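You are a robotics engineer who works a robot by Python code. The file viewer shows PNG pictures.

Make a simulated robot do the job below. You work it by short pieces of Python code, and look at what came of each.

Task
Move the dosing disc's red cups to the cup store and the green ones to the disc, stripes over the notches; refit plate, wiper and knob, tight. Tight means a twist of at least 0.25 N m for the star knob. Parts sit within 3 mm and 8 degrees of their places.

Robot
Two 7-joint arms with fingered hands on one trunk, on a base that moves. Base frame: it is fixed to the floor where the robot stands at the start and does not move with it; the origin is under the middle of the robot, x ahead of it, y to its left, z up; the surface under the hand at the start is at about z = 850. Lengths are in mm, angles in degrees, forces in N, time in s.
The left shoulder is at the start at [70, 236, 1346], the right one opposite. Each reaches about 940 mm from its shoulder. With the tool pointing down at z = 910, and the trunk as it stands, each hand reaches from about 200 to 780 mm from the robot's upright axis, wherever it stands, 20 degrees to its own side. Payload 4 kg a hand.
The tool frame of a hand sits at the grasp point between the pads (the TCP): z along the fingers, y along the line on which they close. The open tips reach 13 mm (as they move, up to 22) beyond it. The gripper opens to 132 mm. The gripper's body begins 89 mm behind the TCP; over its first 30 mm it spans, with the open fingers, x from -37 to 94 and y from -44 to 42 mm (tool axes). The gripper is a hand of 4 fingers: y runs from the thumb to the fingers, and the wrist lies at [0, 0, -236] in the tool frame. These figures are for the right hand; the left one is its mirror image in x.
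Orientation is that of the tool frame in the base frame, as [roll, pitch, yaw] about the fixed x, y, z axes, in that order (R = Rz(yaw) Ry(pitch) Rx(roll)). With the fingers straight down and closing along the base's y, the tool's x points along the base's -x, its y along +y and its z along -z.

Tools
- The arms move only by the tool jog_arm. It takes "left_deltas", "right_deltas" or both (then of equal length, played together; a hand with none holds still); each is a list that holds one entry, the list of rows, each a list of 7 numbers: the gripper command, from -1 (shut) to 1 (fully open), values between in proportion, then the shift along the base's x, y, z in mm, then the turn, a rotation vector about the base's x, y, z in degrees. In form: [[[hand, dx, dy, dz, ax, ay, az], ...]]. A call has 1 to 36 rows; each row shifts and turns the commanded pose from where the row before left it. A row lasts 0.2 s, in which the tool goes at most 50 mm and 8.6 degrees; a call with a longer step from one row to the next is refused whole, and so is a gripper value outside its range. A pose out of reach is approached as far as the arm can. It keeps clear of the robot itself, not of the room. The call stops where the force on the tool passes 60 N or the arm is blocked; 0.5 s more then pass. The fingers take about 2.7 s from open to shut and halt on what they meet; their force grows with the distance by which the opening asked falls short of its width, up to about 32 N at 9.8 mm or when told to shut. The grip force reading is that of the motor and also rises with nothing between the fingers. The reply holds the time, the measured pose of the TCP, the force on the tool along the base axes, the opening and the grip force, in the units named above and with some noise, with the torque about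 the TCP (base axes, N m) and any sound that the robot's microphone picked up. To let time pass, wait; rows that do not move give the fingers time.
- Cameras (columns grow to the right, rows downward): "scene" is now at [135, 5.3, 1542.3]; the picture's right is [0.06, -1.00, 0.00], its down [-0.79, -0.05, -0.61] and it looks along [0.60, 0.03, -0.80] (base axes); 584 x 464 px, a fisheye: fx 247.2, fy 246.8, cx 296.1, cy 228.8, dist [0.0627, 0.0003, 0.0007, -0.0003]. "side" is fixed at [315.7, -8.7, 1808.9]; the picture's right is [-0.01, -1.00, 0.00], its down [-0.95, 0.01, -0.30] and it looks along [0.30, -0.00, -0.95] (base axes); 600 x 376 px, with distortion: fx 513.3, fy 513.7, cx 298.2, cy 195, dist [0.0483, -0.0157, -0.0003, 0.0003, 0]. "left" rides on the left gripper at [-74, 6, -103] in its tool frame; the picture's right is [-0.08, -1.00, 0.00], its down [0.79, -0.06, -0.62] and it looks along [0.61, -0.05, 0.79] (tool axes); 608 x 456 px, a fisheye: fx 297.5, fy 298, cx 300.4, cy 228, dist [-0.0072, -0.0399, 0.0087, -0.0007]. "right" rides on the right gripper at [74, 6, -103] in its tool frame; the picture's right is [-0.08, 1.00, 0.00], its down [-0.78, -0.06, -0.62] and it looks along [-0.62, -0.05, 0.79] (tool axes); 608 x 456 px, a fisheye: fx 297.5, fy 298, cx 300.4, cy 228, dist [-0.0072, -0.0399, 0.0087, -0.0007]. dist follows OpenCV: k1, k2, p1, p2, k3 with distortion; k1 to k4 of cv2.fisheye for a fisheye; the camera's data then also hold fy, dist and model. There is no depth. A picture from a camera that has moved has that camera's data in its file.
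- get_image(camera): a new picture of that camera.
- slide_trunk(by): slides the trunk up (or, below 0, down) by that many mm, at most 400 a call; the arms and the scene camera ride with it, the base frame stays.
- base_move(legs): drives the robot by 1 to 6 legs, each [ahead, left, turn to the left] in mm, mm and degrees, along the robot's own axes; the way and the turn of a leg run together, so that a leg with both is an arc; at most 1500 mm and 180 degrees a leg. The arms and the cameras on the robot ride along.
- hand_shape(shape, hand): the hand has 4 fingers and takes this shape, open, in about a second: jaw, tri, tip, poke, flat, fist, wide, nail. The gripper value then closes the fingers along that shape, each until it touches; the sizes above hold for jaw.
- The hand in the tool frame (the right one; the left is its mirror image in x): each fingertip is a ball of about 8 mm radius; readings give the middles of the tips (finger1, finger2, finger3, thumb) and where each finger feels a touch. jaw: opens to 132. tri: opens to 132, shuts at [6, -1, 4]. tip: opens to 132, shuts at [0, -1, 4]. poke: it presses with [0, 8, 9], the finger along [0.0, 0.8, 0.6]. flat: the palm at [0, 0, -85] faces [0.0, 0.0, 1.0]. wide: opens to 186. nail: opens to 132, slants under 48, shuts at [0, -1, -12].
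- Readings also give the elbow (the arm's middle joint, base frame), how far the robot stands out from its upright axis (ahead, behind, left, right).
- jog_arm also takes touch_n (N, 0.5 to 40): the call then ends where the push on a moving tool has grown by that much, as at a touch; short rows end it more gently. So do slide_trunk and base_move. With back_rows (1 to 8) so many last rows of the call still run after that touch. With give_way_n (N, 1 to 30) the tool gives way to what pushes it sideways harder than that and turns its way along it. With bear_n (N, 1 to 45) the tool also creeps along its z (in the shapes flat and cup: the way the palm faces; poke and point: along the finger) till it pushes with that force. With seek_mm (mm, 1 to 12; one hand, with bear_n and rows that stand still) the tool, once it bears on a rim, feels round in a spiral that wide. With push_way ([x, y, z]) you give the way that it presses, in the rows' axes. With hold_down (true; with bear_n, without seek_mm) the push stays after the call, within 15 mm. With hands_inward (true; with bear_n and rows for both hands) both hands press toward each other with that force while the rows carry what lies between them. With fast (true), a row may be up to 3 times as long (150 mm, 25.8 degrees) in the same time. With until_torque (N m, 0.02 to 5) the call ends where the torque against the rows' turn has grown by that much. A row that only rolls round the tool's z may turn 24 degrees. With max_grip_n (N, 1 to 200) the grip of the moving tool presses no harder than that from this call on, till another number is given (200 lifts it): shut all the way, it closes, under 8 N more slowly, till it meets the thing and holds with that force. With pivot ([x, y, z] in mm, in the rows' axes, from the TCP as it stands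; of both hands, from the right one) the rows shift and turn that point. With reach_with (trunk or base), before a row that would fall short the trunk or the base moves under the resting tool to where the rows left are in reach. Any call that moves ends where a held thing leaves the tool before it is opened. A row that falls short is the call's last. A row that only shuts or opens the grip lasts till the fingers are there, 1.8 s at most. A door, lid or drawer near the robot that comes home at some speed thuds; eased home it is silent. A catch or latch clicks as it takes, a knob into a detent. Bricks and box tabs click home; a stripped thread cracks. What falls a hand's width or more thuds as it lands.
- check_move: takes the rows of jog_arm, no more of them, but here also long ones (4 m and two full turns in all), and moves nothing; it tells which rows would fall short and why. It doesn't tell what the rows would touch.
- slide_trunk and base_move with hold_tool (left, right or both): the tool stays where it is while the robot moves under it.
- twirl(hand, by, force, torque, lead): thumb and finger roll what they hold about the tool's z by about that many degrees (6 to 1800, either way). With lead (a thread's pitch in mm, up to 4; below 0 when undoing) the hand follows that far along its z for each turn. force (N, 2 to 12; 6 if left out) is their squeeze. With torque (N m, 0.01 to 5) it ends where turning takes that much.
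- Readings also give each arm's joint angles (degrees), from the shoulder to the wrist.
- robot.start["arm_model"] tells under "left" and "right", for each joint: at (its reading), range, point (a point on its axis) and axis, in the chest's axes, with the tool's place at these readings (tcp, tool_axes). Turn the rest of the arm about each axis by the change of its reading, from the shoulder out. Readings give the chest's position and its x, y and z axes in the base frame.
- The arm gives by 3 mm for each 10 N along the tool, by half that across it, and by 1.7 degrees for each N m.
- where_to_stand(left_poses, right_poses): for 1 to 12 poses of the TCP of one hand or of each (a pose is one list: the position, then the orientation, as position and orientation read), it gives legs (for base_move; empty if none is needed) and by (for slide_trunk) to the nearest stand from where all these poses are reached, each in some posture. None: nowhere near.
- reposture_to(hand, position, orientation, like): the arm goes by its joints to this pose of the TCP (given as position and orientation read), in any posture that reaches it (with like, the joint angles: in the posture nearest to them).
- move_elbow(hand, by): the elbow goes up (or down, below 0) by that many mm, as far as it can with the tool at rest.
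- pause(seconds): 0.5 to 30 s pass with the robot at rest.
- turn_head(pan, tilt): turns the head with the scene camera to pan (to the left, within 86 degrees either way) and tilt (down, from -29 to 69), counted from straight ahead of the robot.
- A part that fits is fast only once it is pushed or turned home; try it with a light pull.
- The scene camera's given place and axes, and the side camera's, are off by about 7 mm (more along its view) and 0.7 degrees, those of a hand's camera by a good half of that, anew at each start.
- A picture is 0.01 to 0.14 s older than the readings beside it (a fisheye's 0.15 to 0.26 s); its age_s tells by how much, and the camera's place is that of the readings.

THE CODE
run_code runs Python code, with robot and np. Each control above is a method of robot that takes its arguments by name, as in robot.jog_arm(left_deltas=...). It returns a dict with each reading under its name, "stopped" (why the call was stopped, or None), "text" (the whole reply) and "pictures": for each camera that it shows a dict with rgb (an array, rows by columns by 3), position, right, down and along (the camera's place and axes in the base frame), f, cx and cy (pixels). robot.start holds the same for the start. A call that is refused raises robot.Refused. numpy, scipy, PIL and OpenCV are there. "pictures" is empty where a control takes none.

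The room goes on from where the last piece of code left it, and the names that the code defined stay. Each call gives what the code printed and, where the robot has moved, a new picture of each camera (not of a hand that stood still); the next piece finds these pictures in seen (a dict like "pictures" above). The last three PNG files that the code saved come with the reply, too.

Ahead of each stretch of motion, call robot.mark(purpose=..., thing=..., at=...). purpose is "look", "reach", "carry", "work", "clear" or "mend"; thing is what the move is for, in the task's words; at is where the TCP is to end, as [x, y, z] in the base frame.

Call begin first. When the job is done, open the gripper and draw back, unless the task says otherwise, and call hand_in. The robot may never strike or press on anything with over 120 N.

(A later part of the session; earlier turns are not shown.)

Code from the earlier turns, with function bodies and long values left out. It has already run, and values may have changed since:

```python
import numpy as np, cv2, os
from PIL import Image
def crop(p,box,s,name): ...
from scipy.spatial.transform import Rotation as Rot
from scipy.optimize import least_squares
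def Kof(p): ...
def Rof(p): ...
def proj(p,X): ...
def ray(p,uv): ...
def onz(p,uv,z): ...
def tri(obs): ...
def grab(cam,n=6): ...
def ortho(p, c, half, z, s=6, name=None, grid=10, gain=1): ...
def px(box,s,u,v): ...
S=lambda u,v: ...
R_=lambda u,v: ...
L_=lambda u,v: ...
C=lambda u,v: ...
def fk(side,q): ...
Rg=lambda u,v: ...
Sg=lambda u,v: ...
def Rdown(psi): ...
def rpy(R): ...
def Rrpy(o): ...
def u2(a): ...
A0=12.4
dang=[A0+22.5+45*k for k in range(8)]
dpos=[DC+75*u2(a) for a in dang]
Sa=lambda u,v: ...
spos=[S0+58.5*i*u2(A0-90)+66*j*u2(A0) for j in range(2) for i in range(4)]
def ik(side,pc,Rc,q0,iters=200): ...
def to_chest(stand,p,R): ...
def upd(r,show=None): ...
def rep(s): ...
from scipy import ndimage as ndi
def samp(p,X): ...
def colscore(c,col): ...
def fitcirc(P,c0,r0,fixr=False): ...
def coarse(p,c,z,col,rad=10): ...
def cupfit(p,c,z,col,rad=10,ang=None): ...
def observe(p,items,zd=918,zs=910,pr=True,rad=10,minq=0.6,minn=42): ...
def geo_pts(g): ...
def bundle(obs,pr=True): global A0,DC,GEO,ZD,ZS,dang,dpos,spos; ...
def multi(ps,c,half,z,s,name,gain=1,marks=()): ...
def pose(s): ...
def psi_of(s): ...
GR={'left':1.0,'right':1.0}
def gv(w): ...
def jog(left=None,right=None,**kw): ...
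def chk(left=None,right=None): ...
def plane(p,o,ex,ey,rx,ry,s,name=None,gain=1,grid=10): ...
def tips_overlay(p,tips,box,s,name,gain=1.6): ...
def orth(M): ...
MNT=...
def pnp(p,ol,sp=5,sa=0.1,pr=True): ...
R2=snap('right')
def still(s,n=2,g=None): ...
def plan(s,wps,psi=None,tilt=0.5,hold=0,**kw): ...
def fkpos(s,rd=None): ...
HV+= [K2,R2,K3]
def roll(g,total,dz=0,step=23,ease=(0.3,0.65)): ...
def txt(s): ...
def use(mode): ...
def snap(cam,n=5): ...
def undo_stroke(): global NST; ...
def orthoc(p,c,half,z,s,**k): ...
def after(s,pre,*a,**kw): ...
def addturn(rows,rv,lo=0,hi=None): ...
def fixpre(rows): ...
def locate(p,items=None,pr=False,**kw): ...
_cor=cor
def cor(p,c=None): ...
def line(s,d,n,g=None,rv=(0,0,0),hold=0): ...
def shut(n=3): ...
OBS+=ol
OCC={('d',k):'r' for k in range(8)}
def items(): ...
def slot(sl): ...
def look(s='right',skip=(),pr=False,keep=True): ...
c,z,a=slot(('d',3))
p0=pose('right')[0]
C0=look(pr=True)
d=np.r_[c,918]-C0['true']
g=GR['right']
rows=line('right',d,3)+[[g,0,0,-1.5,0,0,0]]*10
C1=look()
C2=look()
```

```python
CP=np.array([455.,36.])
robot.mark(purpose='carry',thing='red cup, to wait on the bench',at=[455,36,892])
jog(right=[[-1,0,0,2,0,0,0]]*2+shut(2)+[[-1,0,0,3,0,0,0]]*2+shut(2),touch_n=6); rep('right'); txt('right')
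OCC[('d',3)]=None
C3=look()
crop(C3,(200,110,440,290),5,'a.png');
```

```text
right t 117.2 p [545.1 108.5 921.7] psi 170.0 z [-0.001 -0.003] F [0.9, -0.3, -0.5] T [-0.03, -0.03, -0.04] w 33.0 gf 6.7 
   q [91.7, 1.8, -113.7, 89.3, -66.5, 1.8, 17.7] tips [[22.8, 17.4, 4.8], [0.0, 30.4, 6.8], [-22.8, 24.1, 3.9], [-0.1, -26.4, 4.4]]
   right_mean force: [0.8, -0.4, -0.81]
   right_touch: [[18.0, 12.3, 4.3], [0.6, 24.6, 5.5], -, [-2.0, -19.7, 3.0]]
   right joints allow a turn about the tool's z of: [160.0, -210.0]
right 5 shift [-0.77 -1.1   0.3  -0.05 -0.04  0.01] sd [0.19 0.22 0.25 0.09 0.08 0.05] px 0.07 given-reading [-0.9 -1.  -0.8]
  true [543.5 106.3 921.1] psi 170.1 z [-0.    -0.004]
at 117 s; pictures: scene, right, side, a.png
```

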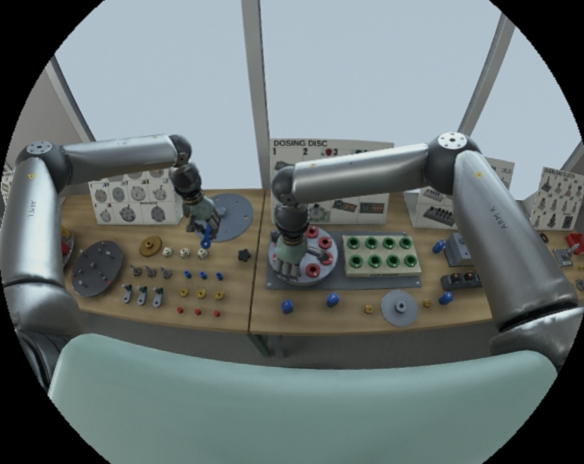

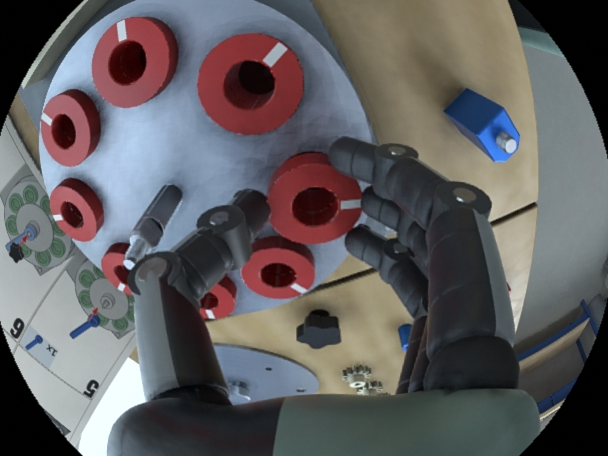

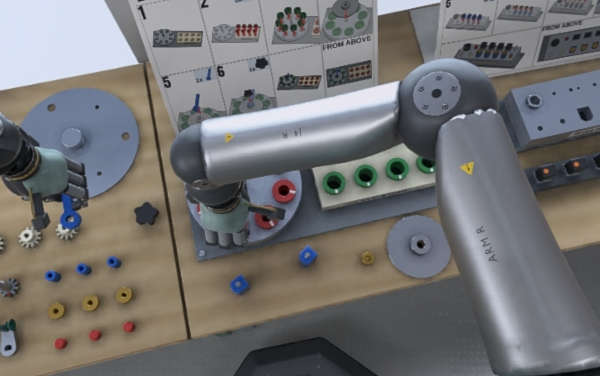

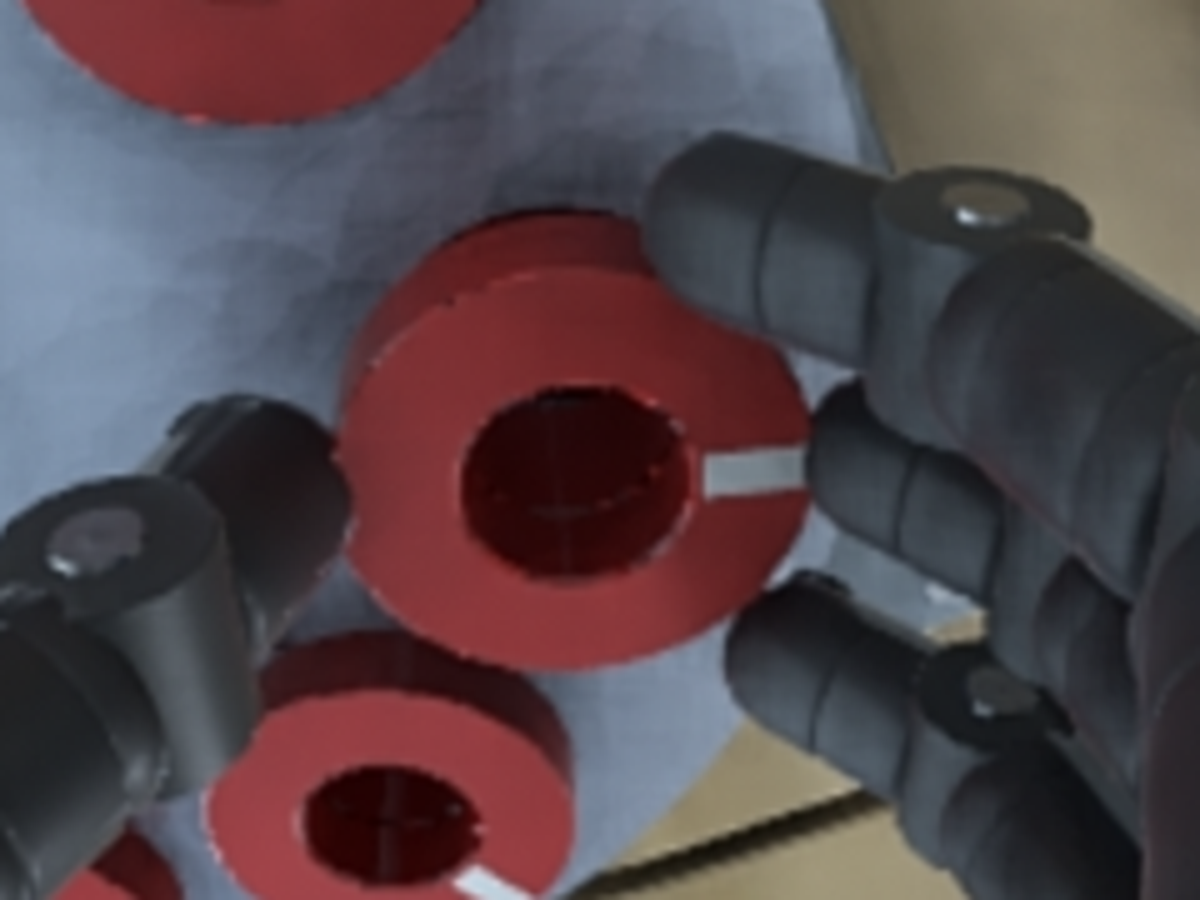

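```python
jog(right=[[-1,0,0,4,0,0,0],[-1,0,0,7,0,0,0],[-1,0,0,9,0,0,0],[-1,0,0,9,0,0,0],[-1,0,0,6,0,0,0]]+shut(2),max_grip_n=14); rep('right'); txt('right')
C4=look()
crop(C4,(200,90,440,290),5,'a.png');
Sc=snap('scene',8); crop(Sc,(262,225,332,295),12,'b.png');
```

```text
right t 118.7 p [544.2 107.1 955.4] psi 170.1 z [-0.002 -0.003] F [-0.3, 0.3, 0.6] T [-0.01, 0.01, 0.02] w 32.3 gf 10.0 
   q [94.9, 3.0, -110.8, 92.1, -69.3, 4.0, 19.1] tips [[22.5, 15.6, 4.4], [1.0, 30.7, 4.4], [-23.7, 22.5, 4.2], [0.8, -25.8, 3.2]]
   right_mean force: [-0.1, -0.06, -0.07]
   right_touch: [[18.3, 13.2, 5.6], [-0.5, 25.4, 5.2], -, [-1.7, -19.4, 3.6]]
   right joints allow a turn about the tool's z of: [160.0, -210.0]
right 5 shift [-0.3  -0.65  0.41 -0.02  0.01  0.01] sd [0.26 0.28 0.36 0.09 0.1  0.06] px 0.05 given-reading [-0.9 -0.5  0.4]
  true [543.  105.9 956.2] psi 170.1 z [-0.002 -0.002]
at 119 s; pictures: scene, right, side, a.png, b.png
```

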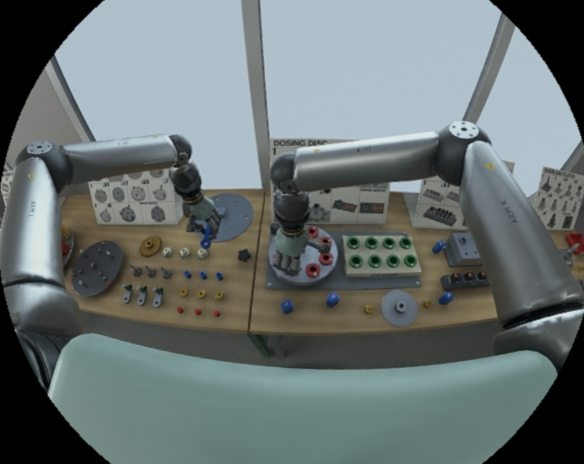

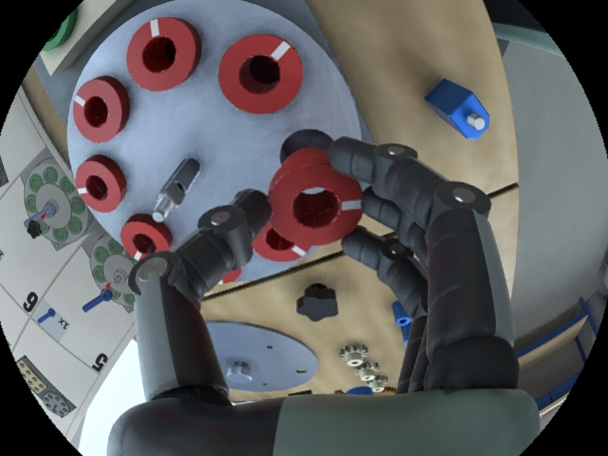

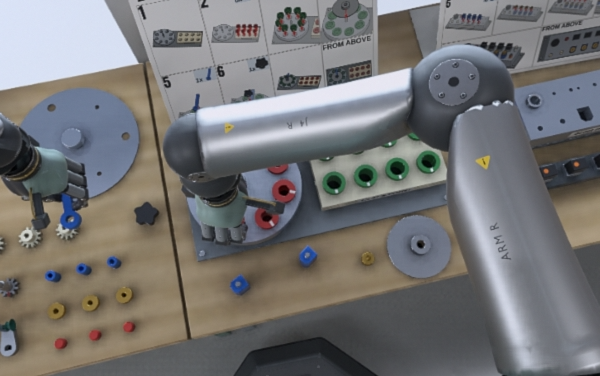

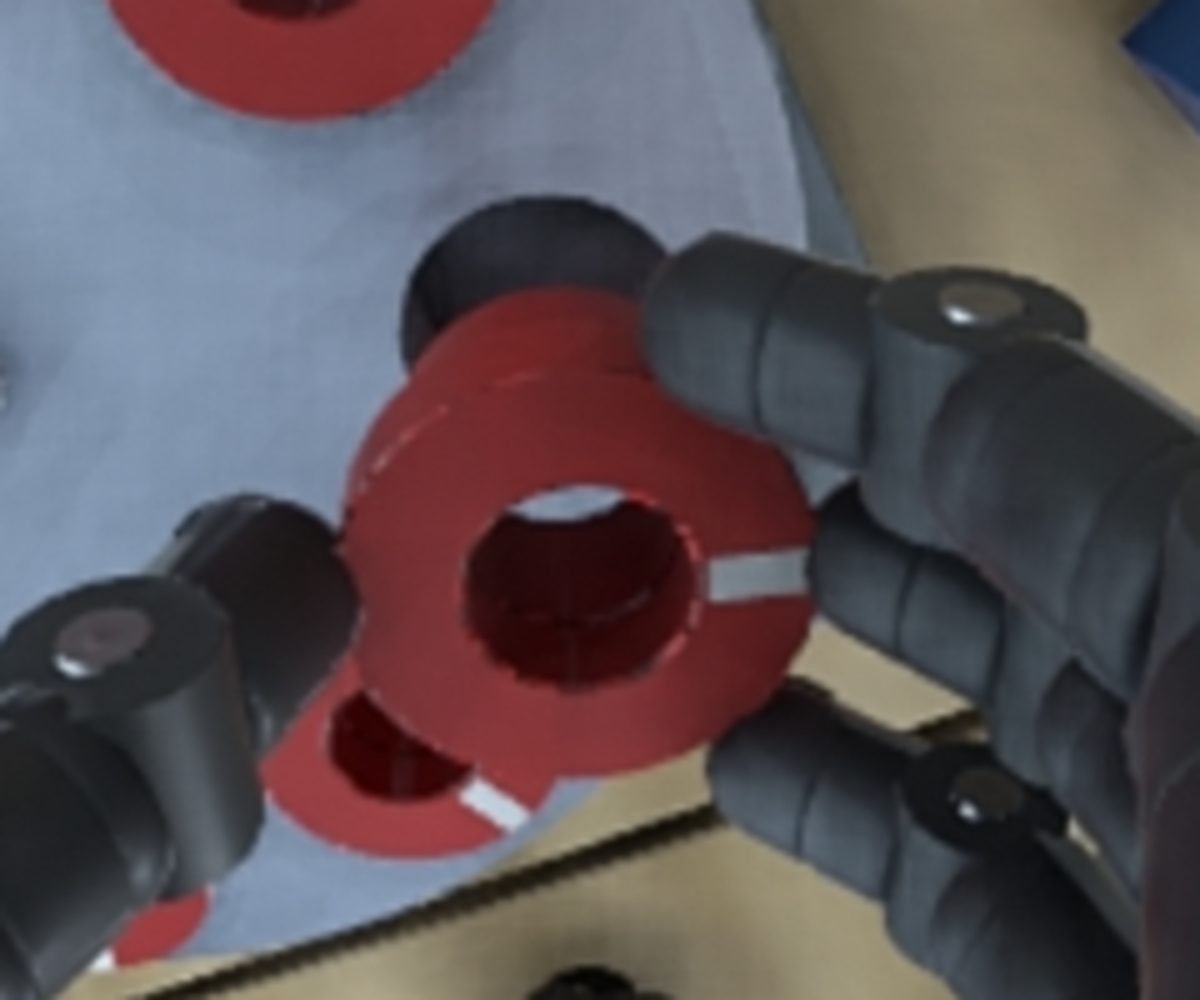

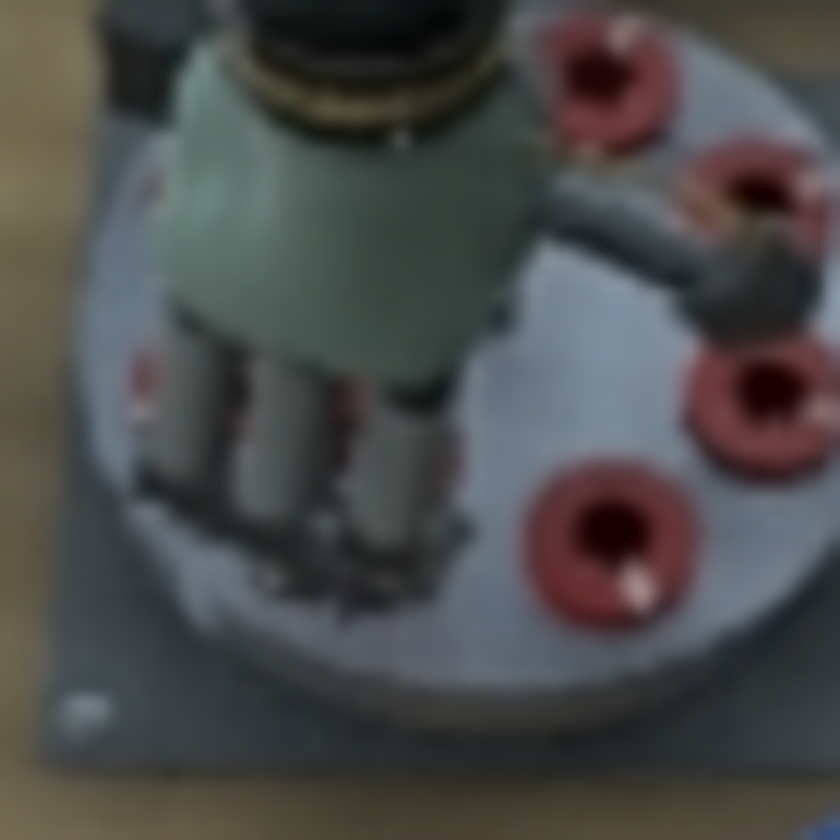

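```python
ims=[]
for z in (ZD,ZD-26,ZD-30,ZD-34):
    multi([C1,C0],dpos[4],24,z,7,'t.png',gain=3.0,marks=[(*dpos[4],10.5,22)]); ims.append(np.array(Image.open('t.png')))
Image.fromarray(np.vstack([np.hstack(ims[:2]),np.hstack(ims[2:])])).save('a.png')
multi([C4],dpos[3],35,ZD-10,12,'b.png',gain=1.5,marks=[(*dpos[3],17,18)])
ims=[]
for z in (ZS,ZS-26,ZS-30,ZS-34):
    multi([R2],spos[2],24,z,7,'t.png',gain=2.5,marks=[(*spos[2],13.6,22)]); ims.append(np.array(Image.open('t.png')))
Image.fromarray(np.hstack(ims)).save('c.png'); os.remove('t.png')
```

```text
at 119 s; pictures: a.png, b.png, c.png
```

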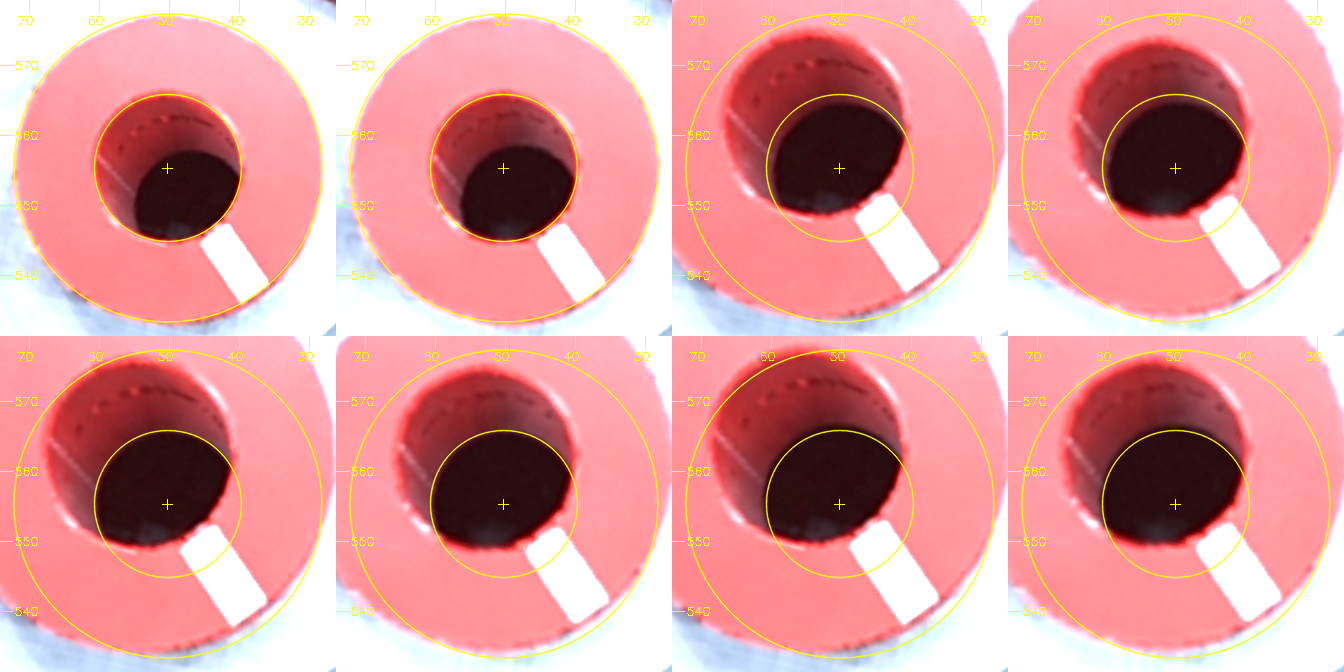

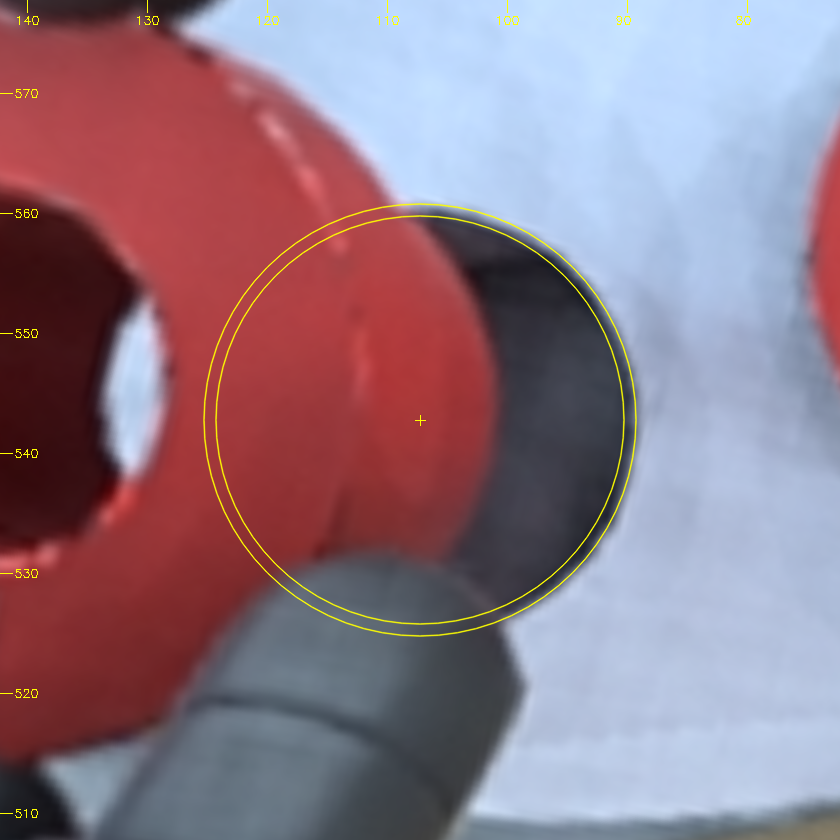

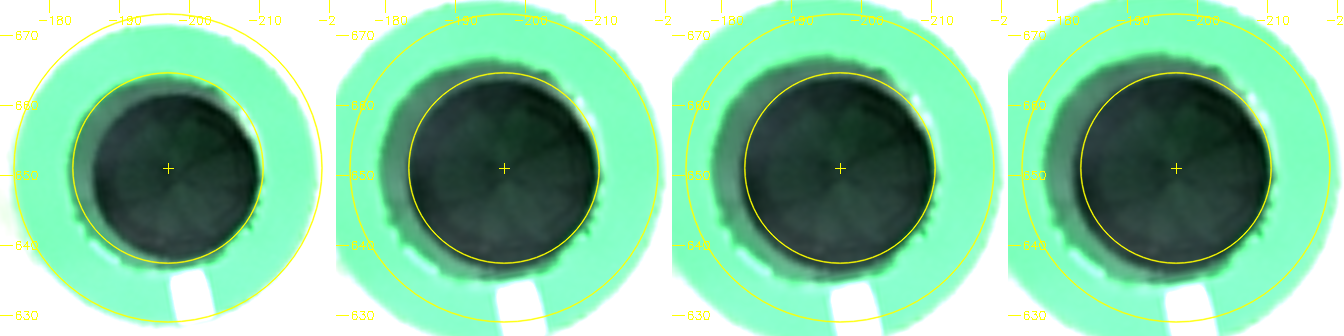

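```python
RB={'r':10.5,'g':13.6}; RO=22.0; LC=31.5; RBODY=17.0
def toolcam(p):
    """the hand camera in its tool frame"""
    s=p['cam']; q=dict(p); q.pop('fix',None); q['position']=MNT[s][0].copy(); q['right'],q['down'],q['along']=MNT[s][1]; return _cor(q)
def circ(x,r,z,A):
    R=Rot.from_rotvec(np.radians([x[3],x[4],0])).as_matrix()
    return x[:3]+np.c_[r*np.cos(A),r*np.sin(A),np.full(len(A),z)]@R.T
def inpoly(poly,uv,m=0):
    return np.array([cv2.pointPolygonTest(poly.astype(np.float32),(float(a),float(b)),True)>m for a,b in uv])
def heldfit(p,col,x0=None,name=None,pr=True,free=False):
    q=toolcam(p); rgb=np.asarray(p['rgb'],float); x=np.array([0,0,6,0,0.]) if x0 is None else np.array(x0[:5],float)
    A=np.radians(np.arange(0,360,4.)); rb=RB[col]; dims=np.array([LC,RBODY])
    # coarse place from the bore
    best=None
    ch=rgb[...,0 if col=='r' else 1]
    if x0 is None:
        for dx in np.arange(-5,5.1,1):
            for dy in np.arange(-5,5.1,1):
                y=x+[dx,dy,0,0,0]; i=proj(q,circ(y,rb-1.2,0,A)); o=proj(q,circ(y,rb+1.2,0,A))
                sc=np.median(ndi.map_coordinates(ch,o.T[::-1],order=1)-ndi.map_coordinates(ch,i.T[::-1],order=1))+0.5*np.mean(np.clip(ndi.map_coordinates(ch,o.T[::-1],order=1)-ndi.map_coordinates(ch,i.T[::-1],order=1),-5,40))
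                if best is None or sc>best[0]: best=(sc,y)
        x=best[1]
    tips=np.array(p['tips'])
    for it,W in enumerate([5,5,4,3,2,1.6]):
        cur=[(rb,0),(RO,0),(RO,10),(dims[1],dims[0]),(rb,dims[0])]; U=[proj(q,circ(x,r,z,A)) for r,z in cur]
        ca=np.cos(A); deg=np.degrees(A)
        def nofinger(w): 
            m=np.ones(len(A),bool)
            for t in tips:
                ta=np.degrees(np.arctan2(t[1]-x[1],t[0]-x[0])); m&=abs((deg-ta+180)%360-180)>w
            return m
        f1=~((deg>12)&(deg<105))
        vis=[np.ones(len(A),bool),nofinger(17)&f1,(ca>0.15)&f1&nofinger(17)&~inpoly(U[3],U[2],-0.7),(ca>0.3)&((deg<18)|(deg>180))&~inpoly(U[2],U[3],-0.7),inpoly(U[0],U[4],1.5 if it>1 else 0.5)]
        E=[]
        for j,(u,v) in enumerate(zip(U,vis)):
            if j>0 and it==0 and j!=1: continue
            t=np.roll(u,-1,0)-np.roll(u,1,0); nrm=np.c_[t[:,1],-t[:,0]]; nrm/=np.linalg.norm(nrm,axis=1)[:,None]
            if ((u-u.mean(0))*nrm).sum()<0: nrm=-nrm
            ss=np.arange(-W-1,W+1.01,0.25)
            for i in np.where(v)[0]:
                pts=u[i]+ss[:,None]*nrm[i]; pf=np.stack([ndi.map_coordinates(rgb[...,k],pts.T[::-1],order=1) for k in range(3)],1)
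                d=pf[8:]-pf[:-8]; sm=ss[4:-4]
                if j==0: gq=np.maximum(d[:,0 if col=='r' else 1],np.clip(colscore(d,col),0,None))
                elif j==4: gq=np.linalg.norm(d,axis=1)*0.7
                else: gq=np.maximum(-colscore(d,col),0.5*np.linalg.norm(d,axis=1)*(j==1))
                k=gq.argmax()
                if gq[k]<10 or k in(0,len(gq)-1): continue
                lo,hi=max(k-4,0),min(k+5,len(gq)); w=np.clip(gq[lo:hi]-0.6*gq[k],0,None); s0=(w*sm[lo:hi]).sum()/w.sum()
                E.append((j,i,u[i]+s0*nrm[i],nrm[i]))
        J=np.array([e[0] for e in E]); I=np.array([e[1] for e in E]); Pp=np.array([e[2] for e in E]); N=np.array([e[3] for e in E])
        def f(y):
            dm=y[5:7]; cur=[(rb,0),(RO,0),(RO,10),(dm[1],dm[0]),(rb,dm[0])]; Uu=np.array([proj(q,circ(y,r,z,A)) for r,z in cur])
            return np.r_[((Uu[J,I]-Pp)*N).sum(1)/0.3,y[3:5]/5,(y[2]-6)/3,(dm-[LC,RBODY])/(2 if free else 0.01)]
        r=least_squares(f,np.r_[x,dims],loss='cauchy',f_scale=1.2); x=r.x[:5]; dims=r.x[5:7]
    Aa=np.radians(np.arange(50,130,0.5)); w=np.mean([samp(q,circ(x,rr,0,Aa)).min(-1) for rr in np.arange(rb+2.2,RO-2,0.5)],0)
    k=ndi.gaussian_filter1d(w,5).argmax(); ww=np.clip(w-np.percentile(w,30)-0.3*(w[k]-np.percentile(w,30)),0,None)*(abs(np.arange(len(w))-k)<28); yaw=np.degrees((ww*Aa).sum()/ww.sum())
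    Rc=Rot.from_rotvec(np.radians([x[3],x[4],0])).as_matrix(); bot=x[:3]+Rc[:,2]*LC
    if pr: print('  held top',x[:3].round(1),'tilt',x[3:5].round(1),'bottom',bot.round(1),'stripe %.1f'%yaw,'n',np.bincount(J,minlength=5),'res %.2f'%(0.3*np.median(abs(r.fun[:len(J)]))),dims.round(1) if free else '')
    if name:
        box=(240,130,390,265); s=7; im=np.array(crop(p,box,s,name)); im=np.ascontiguousarray((255*(im/255.)**0.7).astype(np.uint8))
        for (rr,z),cc in zip([(rb,0),(RO,0),(RO,10),(dims[1],dims[0]),(rb,dims[0])],[(255,255,0),(255,255,0),(0,255,255),(0,255,0),(255,0,255)]):
            for u in (proj(q,circ(x,rr,z,A))-box[:2]+.5)*s-.5: cv2.circle(im,(int(round(u[0])),int(round(u[1]))),1,cc,-1)
        for u in (Pp-box[:2]+.5)*s-.5: cv2.circle(im,(int(round(u[0])),int(round(u[1]))),2,(255,255,255),1)
        Image.fromarray(im).save(name)
    return dict(x=x,top=x[:3],R=Rc,bot=bot,yaw=yaw)
heldfit(C1,'r'); heldfit(C2,'r',name='a.png'); heldfit(C3,'r',name='b.png'); h=heldfit(C4,'r',free=True); h=heldfit(C4,'r',name='c.png')
```

```text
held top [-1.4  1.   6.7] tilt [ 0.4 -1. ] bottom [-2.   0.8 38.2] stripe 91.8 n [88 49  8  2 11] res 0.24 
  held top [-1.5  1.2  6.5] tilt [ 1.6 -0.8] bottom [-2.   0.3 38. ] stripe 90.9 n [87 50  7  1  9] res 0.19 
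  held top [-2.1  2.1  7.5] tilt [3.3 0.5] bottom [-1.8  0.3 38.9] stripe 90.0 n [85 50  7  1  3] res 0.22 
  held top [-2.2  2.5  7. ] tilt [ 2.6 -2. ] bottom [-3.3  1.  38.4] stripe 89.2 n [86 24  6 20 16] res 0.29 [31.7 17.3]
  held top [-1.9  2.5  6.5] tilt [ 2.9 -1.7] bottom [-2.8  0.9 37.9] stripe 89.4 n [86 25  6 20 16] res 0.33
at 119 s; pictures: a.png, b.png, c.png
```

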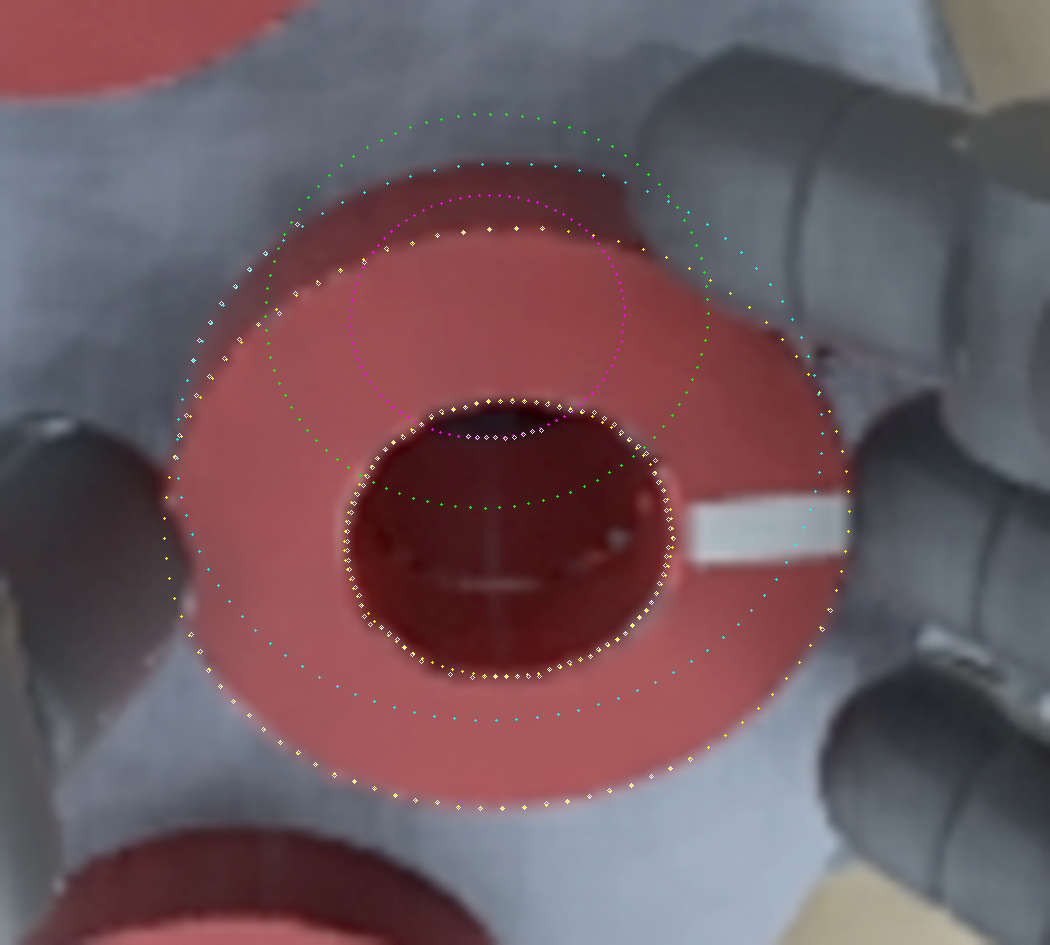

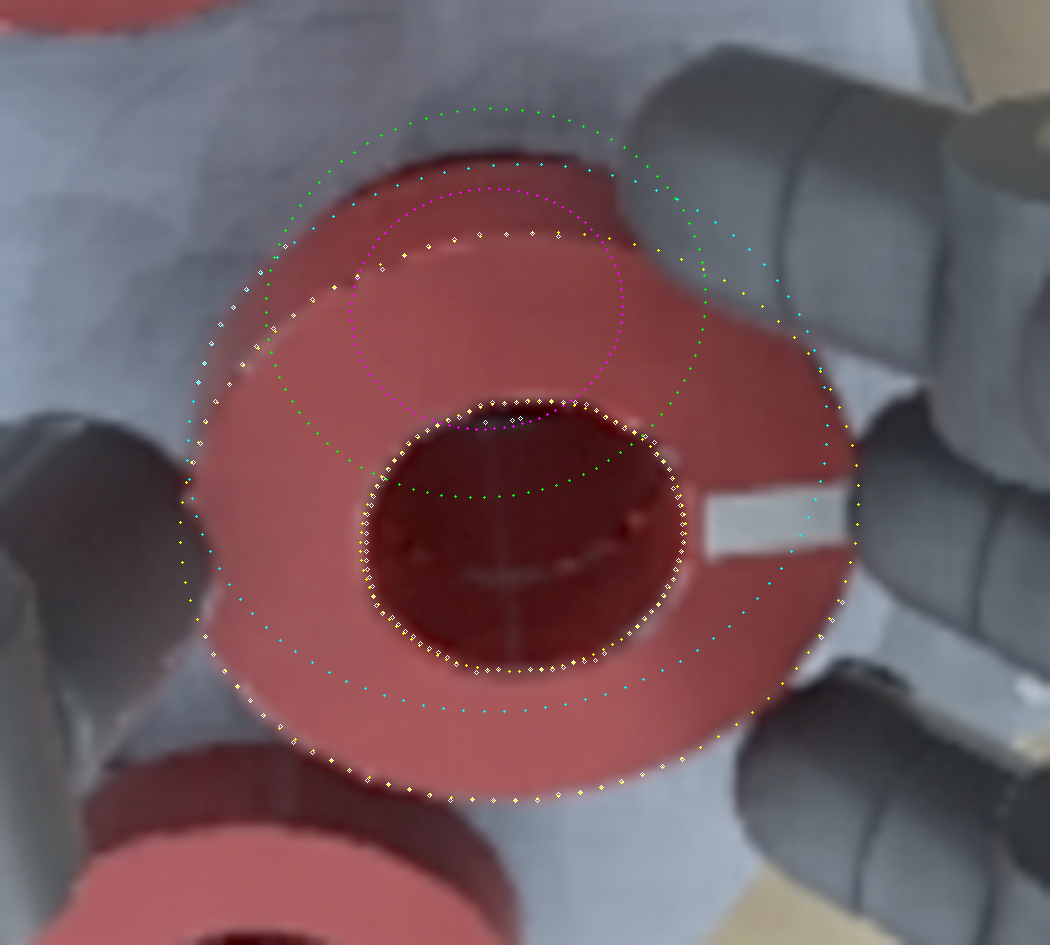

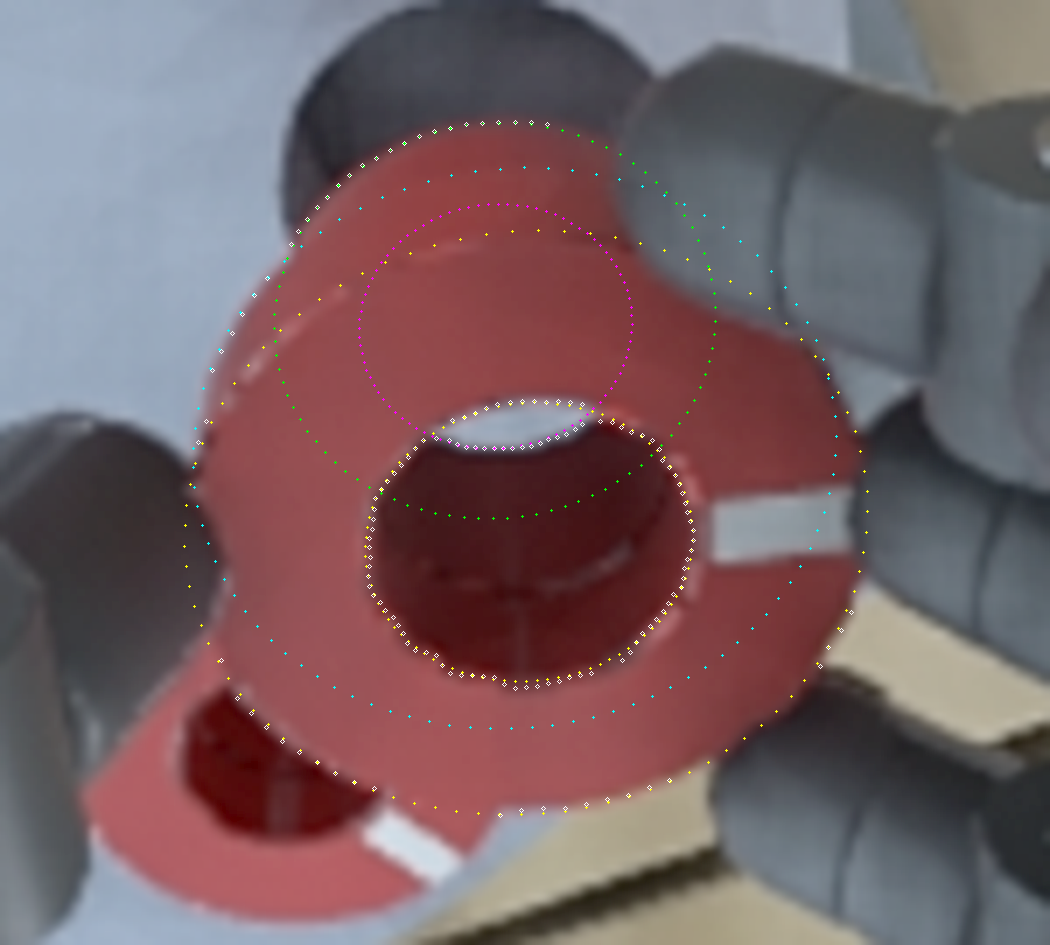

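```python
p0=pose('right')[0]
jog(right=plan('right',[[p0[0]-20,p0[1]-16,962],[*CP,950],[*CP,895]],psi=A0+180,vmax=30,blend=25,rot=(0,0.7),hold=2)); rep('right'); txt('right')
C5=snap('right'); h=heldfit(C5,'r',name='a.png')
```

```text
right t 120.9 p [453.8  34.2 894.6] psi 192.0 z [ 0.001 -0.003] F [-0.9, 0.5, -0.9] T [0.05, 0.04, 0.03] w 32.2 gf 10.3 
   q [89.9, 9.3, -117.8, 112.3, -64.1, -10.4, 8.8] tips [[22.5, 15.6, 4.4], [1.0, 30.7, 4.4], [-23.7, 22.5, 4.2], [0.8, -25.8, 3.2]]
   right_mean force: [0.41, 0.04, -0.69]
   right_touch: [[17.2, 12.9, 5.3], [0.0, 25.3, 5.1], -, [-1.8, -20.0, 3.5]]
   right joints allow a turn about the tool's z of: [170.0, -190.0]
  held top [-2.2  2.5  6.7] tilt [ 2.4 -1.4] bottom [-2.9  1.2 38.1] stripe 88.7 n [85 44  6 20 14] res 0.21
at 121 s; pictures: scene, right, side, a.png
```

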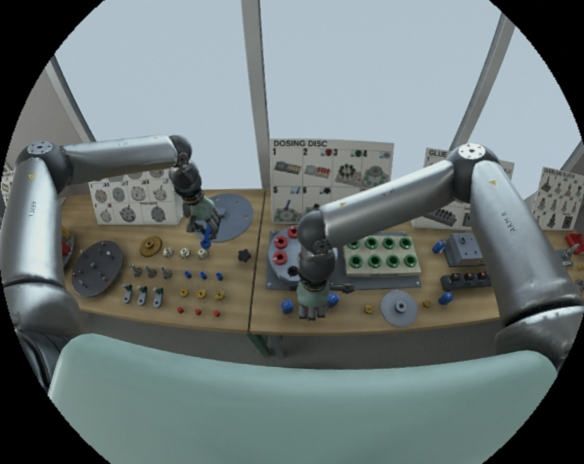

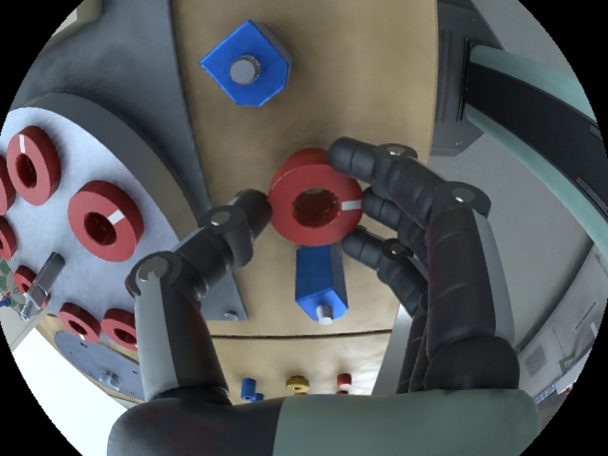

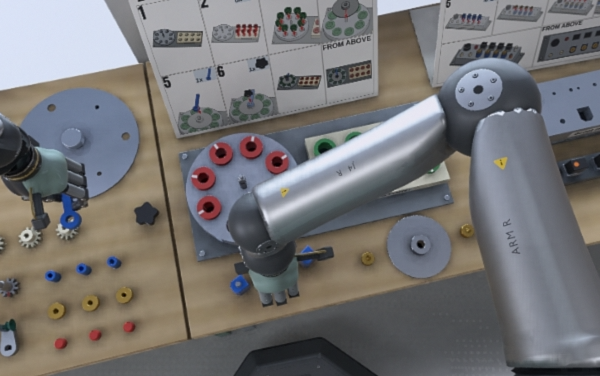

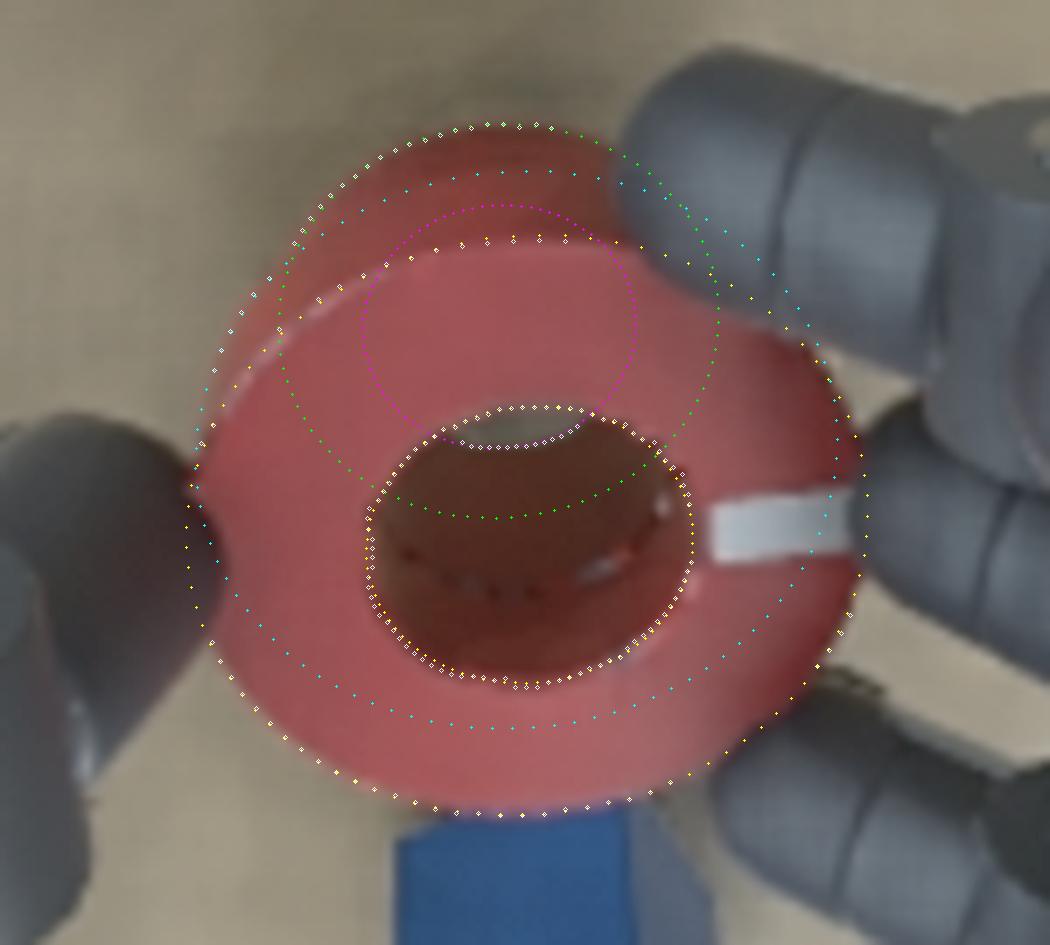

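```python
jog(right=[[-1,0,0,-2,0,0,0]]*8,touch_n=2); rep('right')
CUP_PARK=pose('right')[0].copy()
robot.mark(purpose='clear',thing='red cup',at=[454,34,930])
jog(right=[[gv(54),0,0,0,0,0,0]]+still('right',1,gv(54)))
C6=snap('right'); hpk=heldfit(C6,'r')
def Rgrip(psi,t=1.2): return Rdown(psi)@Rot.from_rotvec([-np.radians(t),0,0]).as_matrix()
print(Rgrip(0)@[0,1,0])
def goto(s,wps,R1,psi,pre=None,hold=2,gain=0.8,**kw):
    """flowing rows to a pose; tilt change spread over the way"""
    kw.setdefault('blend',30)
    rows=after(s,pre,wps,psi=psi,tilt=0,**kw) if pre else plan(s,wps,psi=psi,tilt=0,**kw)
    k0=len(pre) if pre else 0
    # what is left of the turn after the yaw
    R=pose(s)[1]
    for r_ in rows: R=Rot.from_rotvec(np.radians(r_[4:7])).as_matrix()@R
    rv=Rot.from_matrix(R1@R.T).as_rotvec(degrees=True); n=len(rows)
    addturn(rows,[rv[0]*gain,rv[1]*gain,0],max(k0,n-4),n)
    return rows+[[rows[-1][0],0,0,0,0,0,0] for _ in range(hold)]
c,z,a=slot(('s',0)); p0=pose('right')[0]
robot.mark(purpose='reach',thing='green cup',at=[float(c[0]),float(c[1]),895])
jog(right=goto('right',[[*p0[:2],950],[c[0]-30,c[1]+20,950],[*c,z+30]],Rgrip(a),a,w=52,vmax=40,gain=1)); rep('right')
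C7=look(pr=True)
```

```text
STOPPED: stopped in row 7 (right hand): the force on the tool changed by as much as was asked; the commanded pose now lies on the row's line, as far along as the tool got
right t 122.8 p [455.8  35.8 885.2] psi 192.0 z [-0.001 -0.004] F [-0.6, -0.3, 0.8] T [0.0, 0.02, 0.05] w 32.6 gf 11.0 
   q [88.8, 8.9, -118.4, 110.9, -63.5, -11.1, 7.8] tips [[22.5, 15.6, 4.4], [-0.7, 30.3, 5.1], [-23.7, 22.5, 4.2], [0.8, -25.8, 3.2]]
  held top [-3.1  2.   7. ] tilt [-0.  -0.9] bottom [-3.6  2.  38.5] stripe 88.9 n [85 45  7 19 10] res 0.21 
[0.99978068 0.         0.02094242]
right t 127.7 p [622.1 -75.1 917.1] psi 192.7 z [-0.021 -0.003] F [-0.3, -0.5, -0.2] T [0.01, -0.01, -0.02] w 53.3 gf 0.1 
   q [96.0, 27.3, -120.9, 97.0, -61.7, 2.8, -23.8] tips [[22.5, 34.6, 5.0], [0.0, 34.6, 5.1], [-22.8, 34.1, 4.7], [-0.8, -36.8, 3.2]]
right d 5 [603.4  19.5] [-1.1  0.6] r 10.5 e 0.09 n 67 da -1.3 q 0.70
right d 6 [660.2  31.6] [-1.3  0.2] r 10.3 e 0.17 n 66 da 1.3 q 0.75
right s 0 [623.1 -75.4] [-1.4  0.4] r 13.9 e 0.12 n 68 da -1.0 q 0.88
right s 1 [ 636.5 -135.7] [-1.4  0.6] r 13.7 e 0.12 n 66 da 0.1 q 0.93
right s 4 [691.3 -60.4] [-1.5  0.4] r 13.9 e 0.15 n 57 da -0.6 q 0.74
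right s 5 [ 704.6 -120.8] [-1.6  0.5] r 13.9 e 0.13 n 68 da 0.0 q 0.89
right 6 shift [ 1.32 -0.54  0.35 -0.04 -0.04  0.05] sd [0.25 0.2  0.24 0.08 0.09 0.05] px 0.13 given-reading [-0.5 -0.3  0.1]
  true [622.9 -76.  917.5] psi 192.7 z [-0.02  -0.004]
at 128 s; pictures: scene, right, side
```

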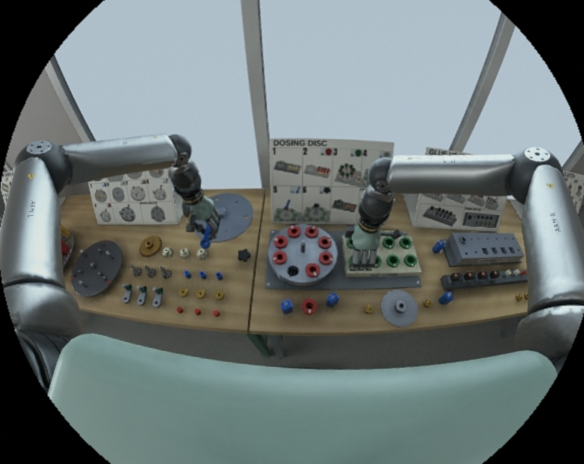

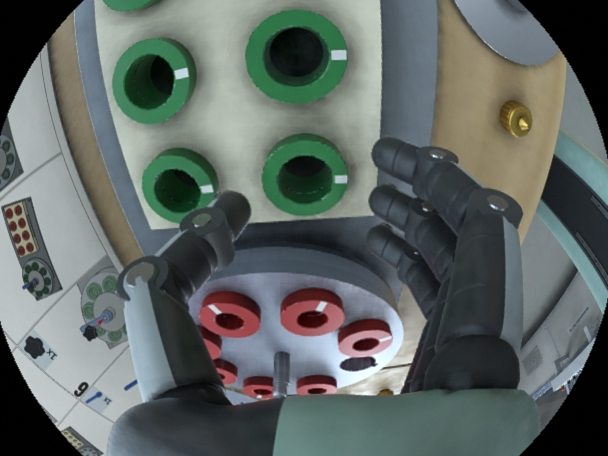

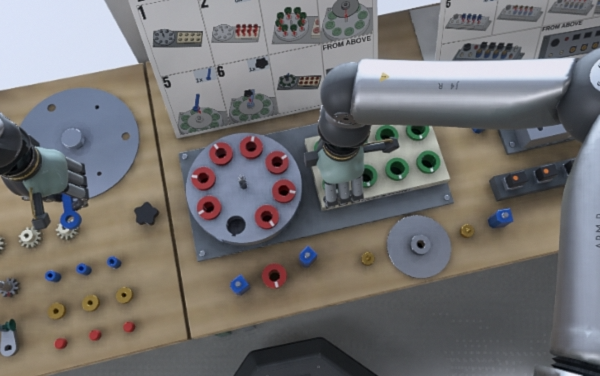

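```python
multi([snap('side',10)],dpos[3],35,ZD-10,12,'b.png',gain=1.5,marks=[(*dpos[3],18)])
def descend_grip(p,sl,f=10,off=(0,0)):
    c,z,a=slot(sl); g=GR['right']; d=np.r_[c+off,z+12]-p['true']
    r=jog(right=line('right',d,3)+[[g,0,0,-2,0,0,0]]*5,touch_n=2)
    z1=pose('right')[0][2]
    jog(right=shut(6),max_grip_n=f); rep('right'); txt('right')
    print('  grip height over cup top (reading) %.1f'%(z1-z))
descend_grip(C7,('s',0))
C8=look(skip=[('s',0)],keep=False); h=heldfit(C8,'g',name='a.png')
```

```text
STOPPED: stopped in row 8 (right hand): the force on the tool changed by as much as was asked; the commanded pose now lies on the row's line, as far along as the tool got
right t 132.0 p [626.4 -75.4 895.2] psi 192.5 z [-0.021 -0.003] F [-0.6, 0.6, 0.0] T [-0.03, 0.0, 0.03] w 31.6 gf 10.1 
   q [94.6, 26.1, -122.8, 94.9, -59.3, 2.5, -24.5] tips [[23.4, 16.2, 5.2], [-0.6, 28.6, 4.5], [-22.9, 15.3, 5.3], [0.1, -29.5, 3.8]]
   right_mean force: [-0.25, -0.07, 0.3]
   right_touch: [[19.3, 12.3, 4.8], [-0.4, 22.8, 5.0], [-18.8, 10.8, 4.9], [1.2, -21.9, 4.1]]
   right joints allow a turn about the tool's z of: [200.0, -150.0]
  grip height over cup top (reading) 6.2
right 4 shift [-1.14 -0.78  0.66 -0.09 -0.09  0.1 ] sd [0.24 0.2  0.25 0.1  0.11 0.05] px 0.13 given-reading [-1.3  0.2  0. ]
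  true [624.  -76.1 895.8] psi 192.7 z [-0.019 -0.004]
  held top [ 0.  -1.1  6.6] tilt [ 2.  -3.2] bottom [-1.8 -2.2 38. ] stripe 91.6 n [81 36  6  1  6] res 0.38
at 132 s; pictures: scene, right, side, b.png, a.png
```

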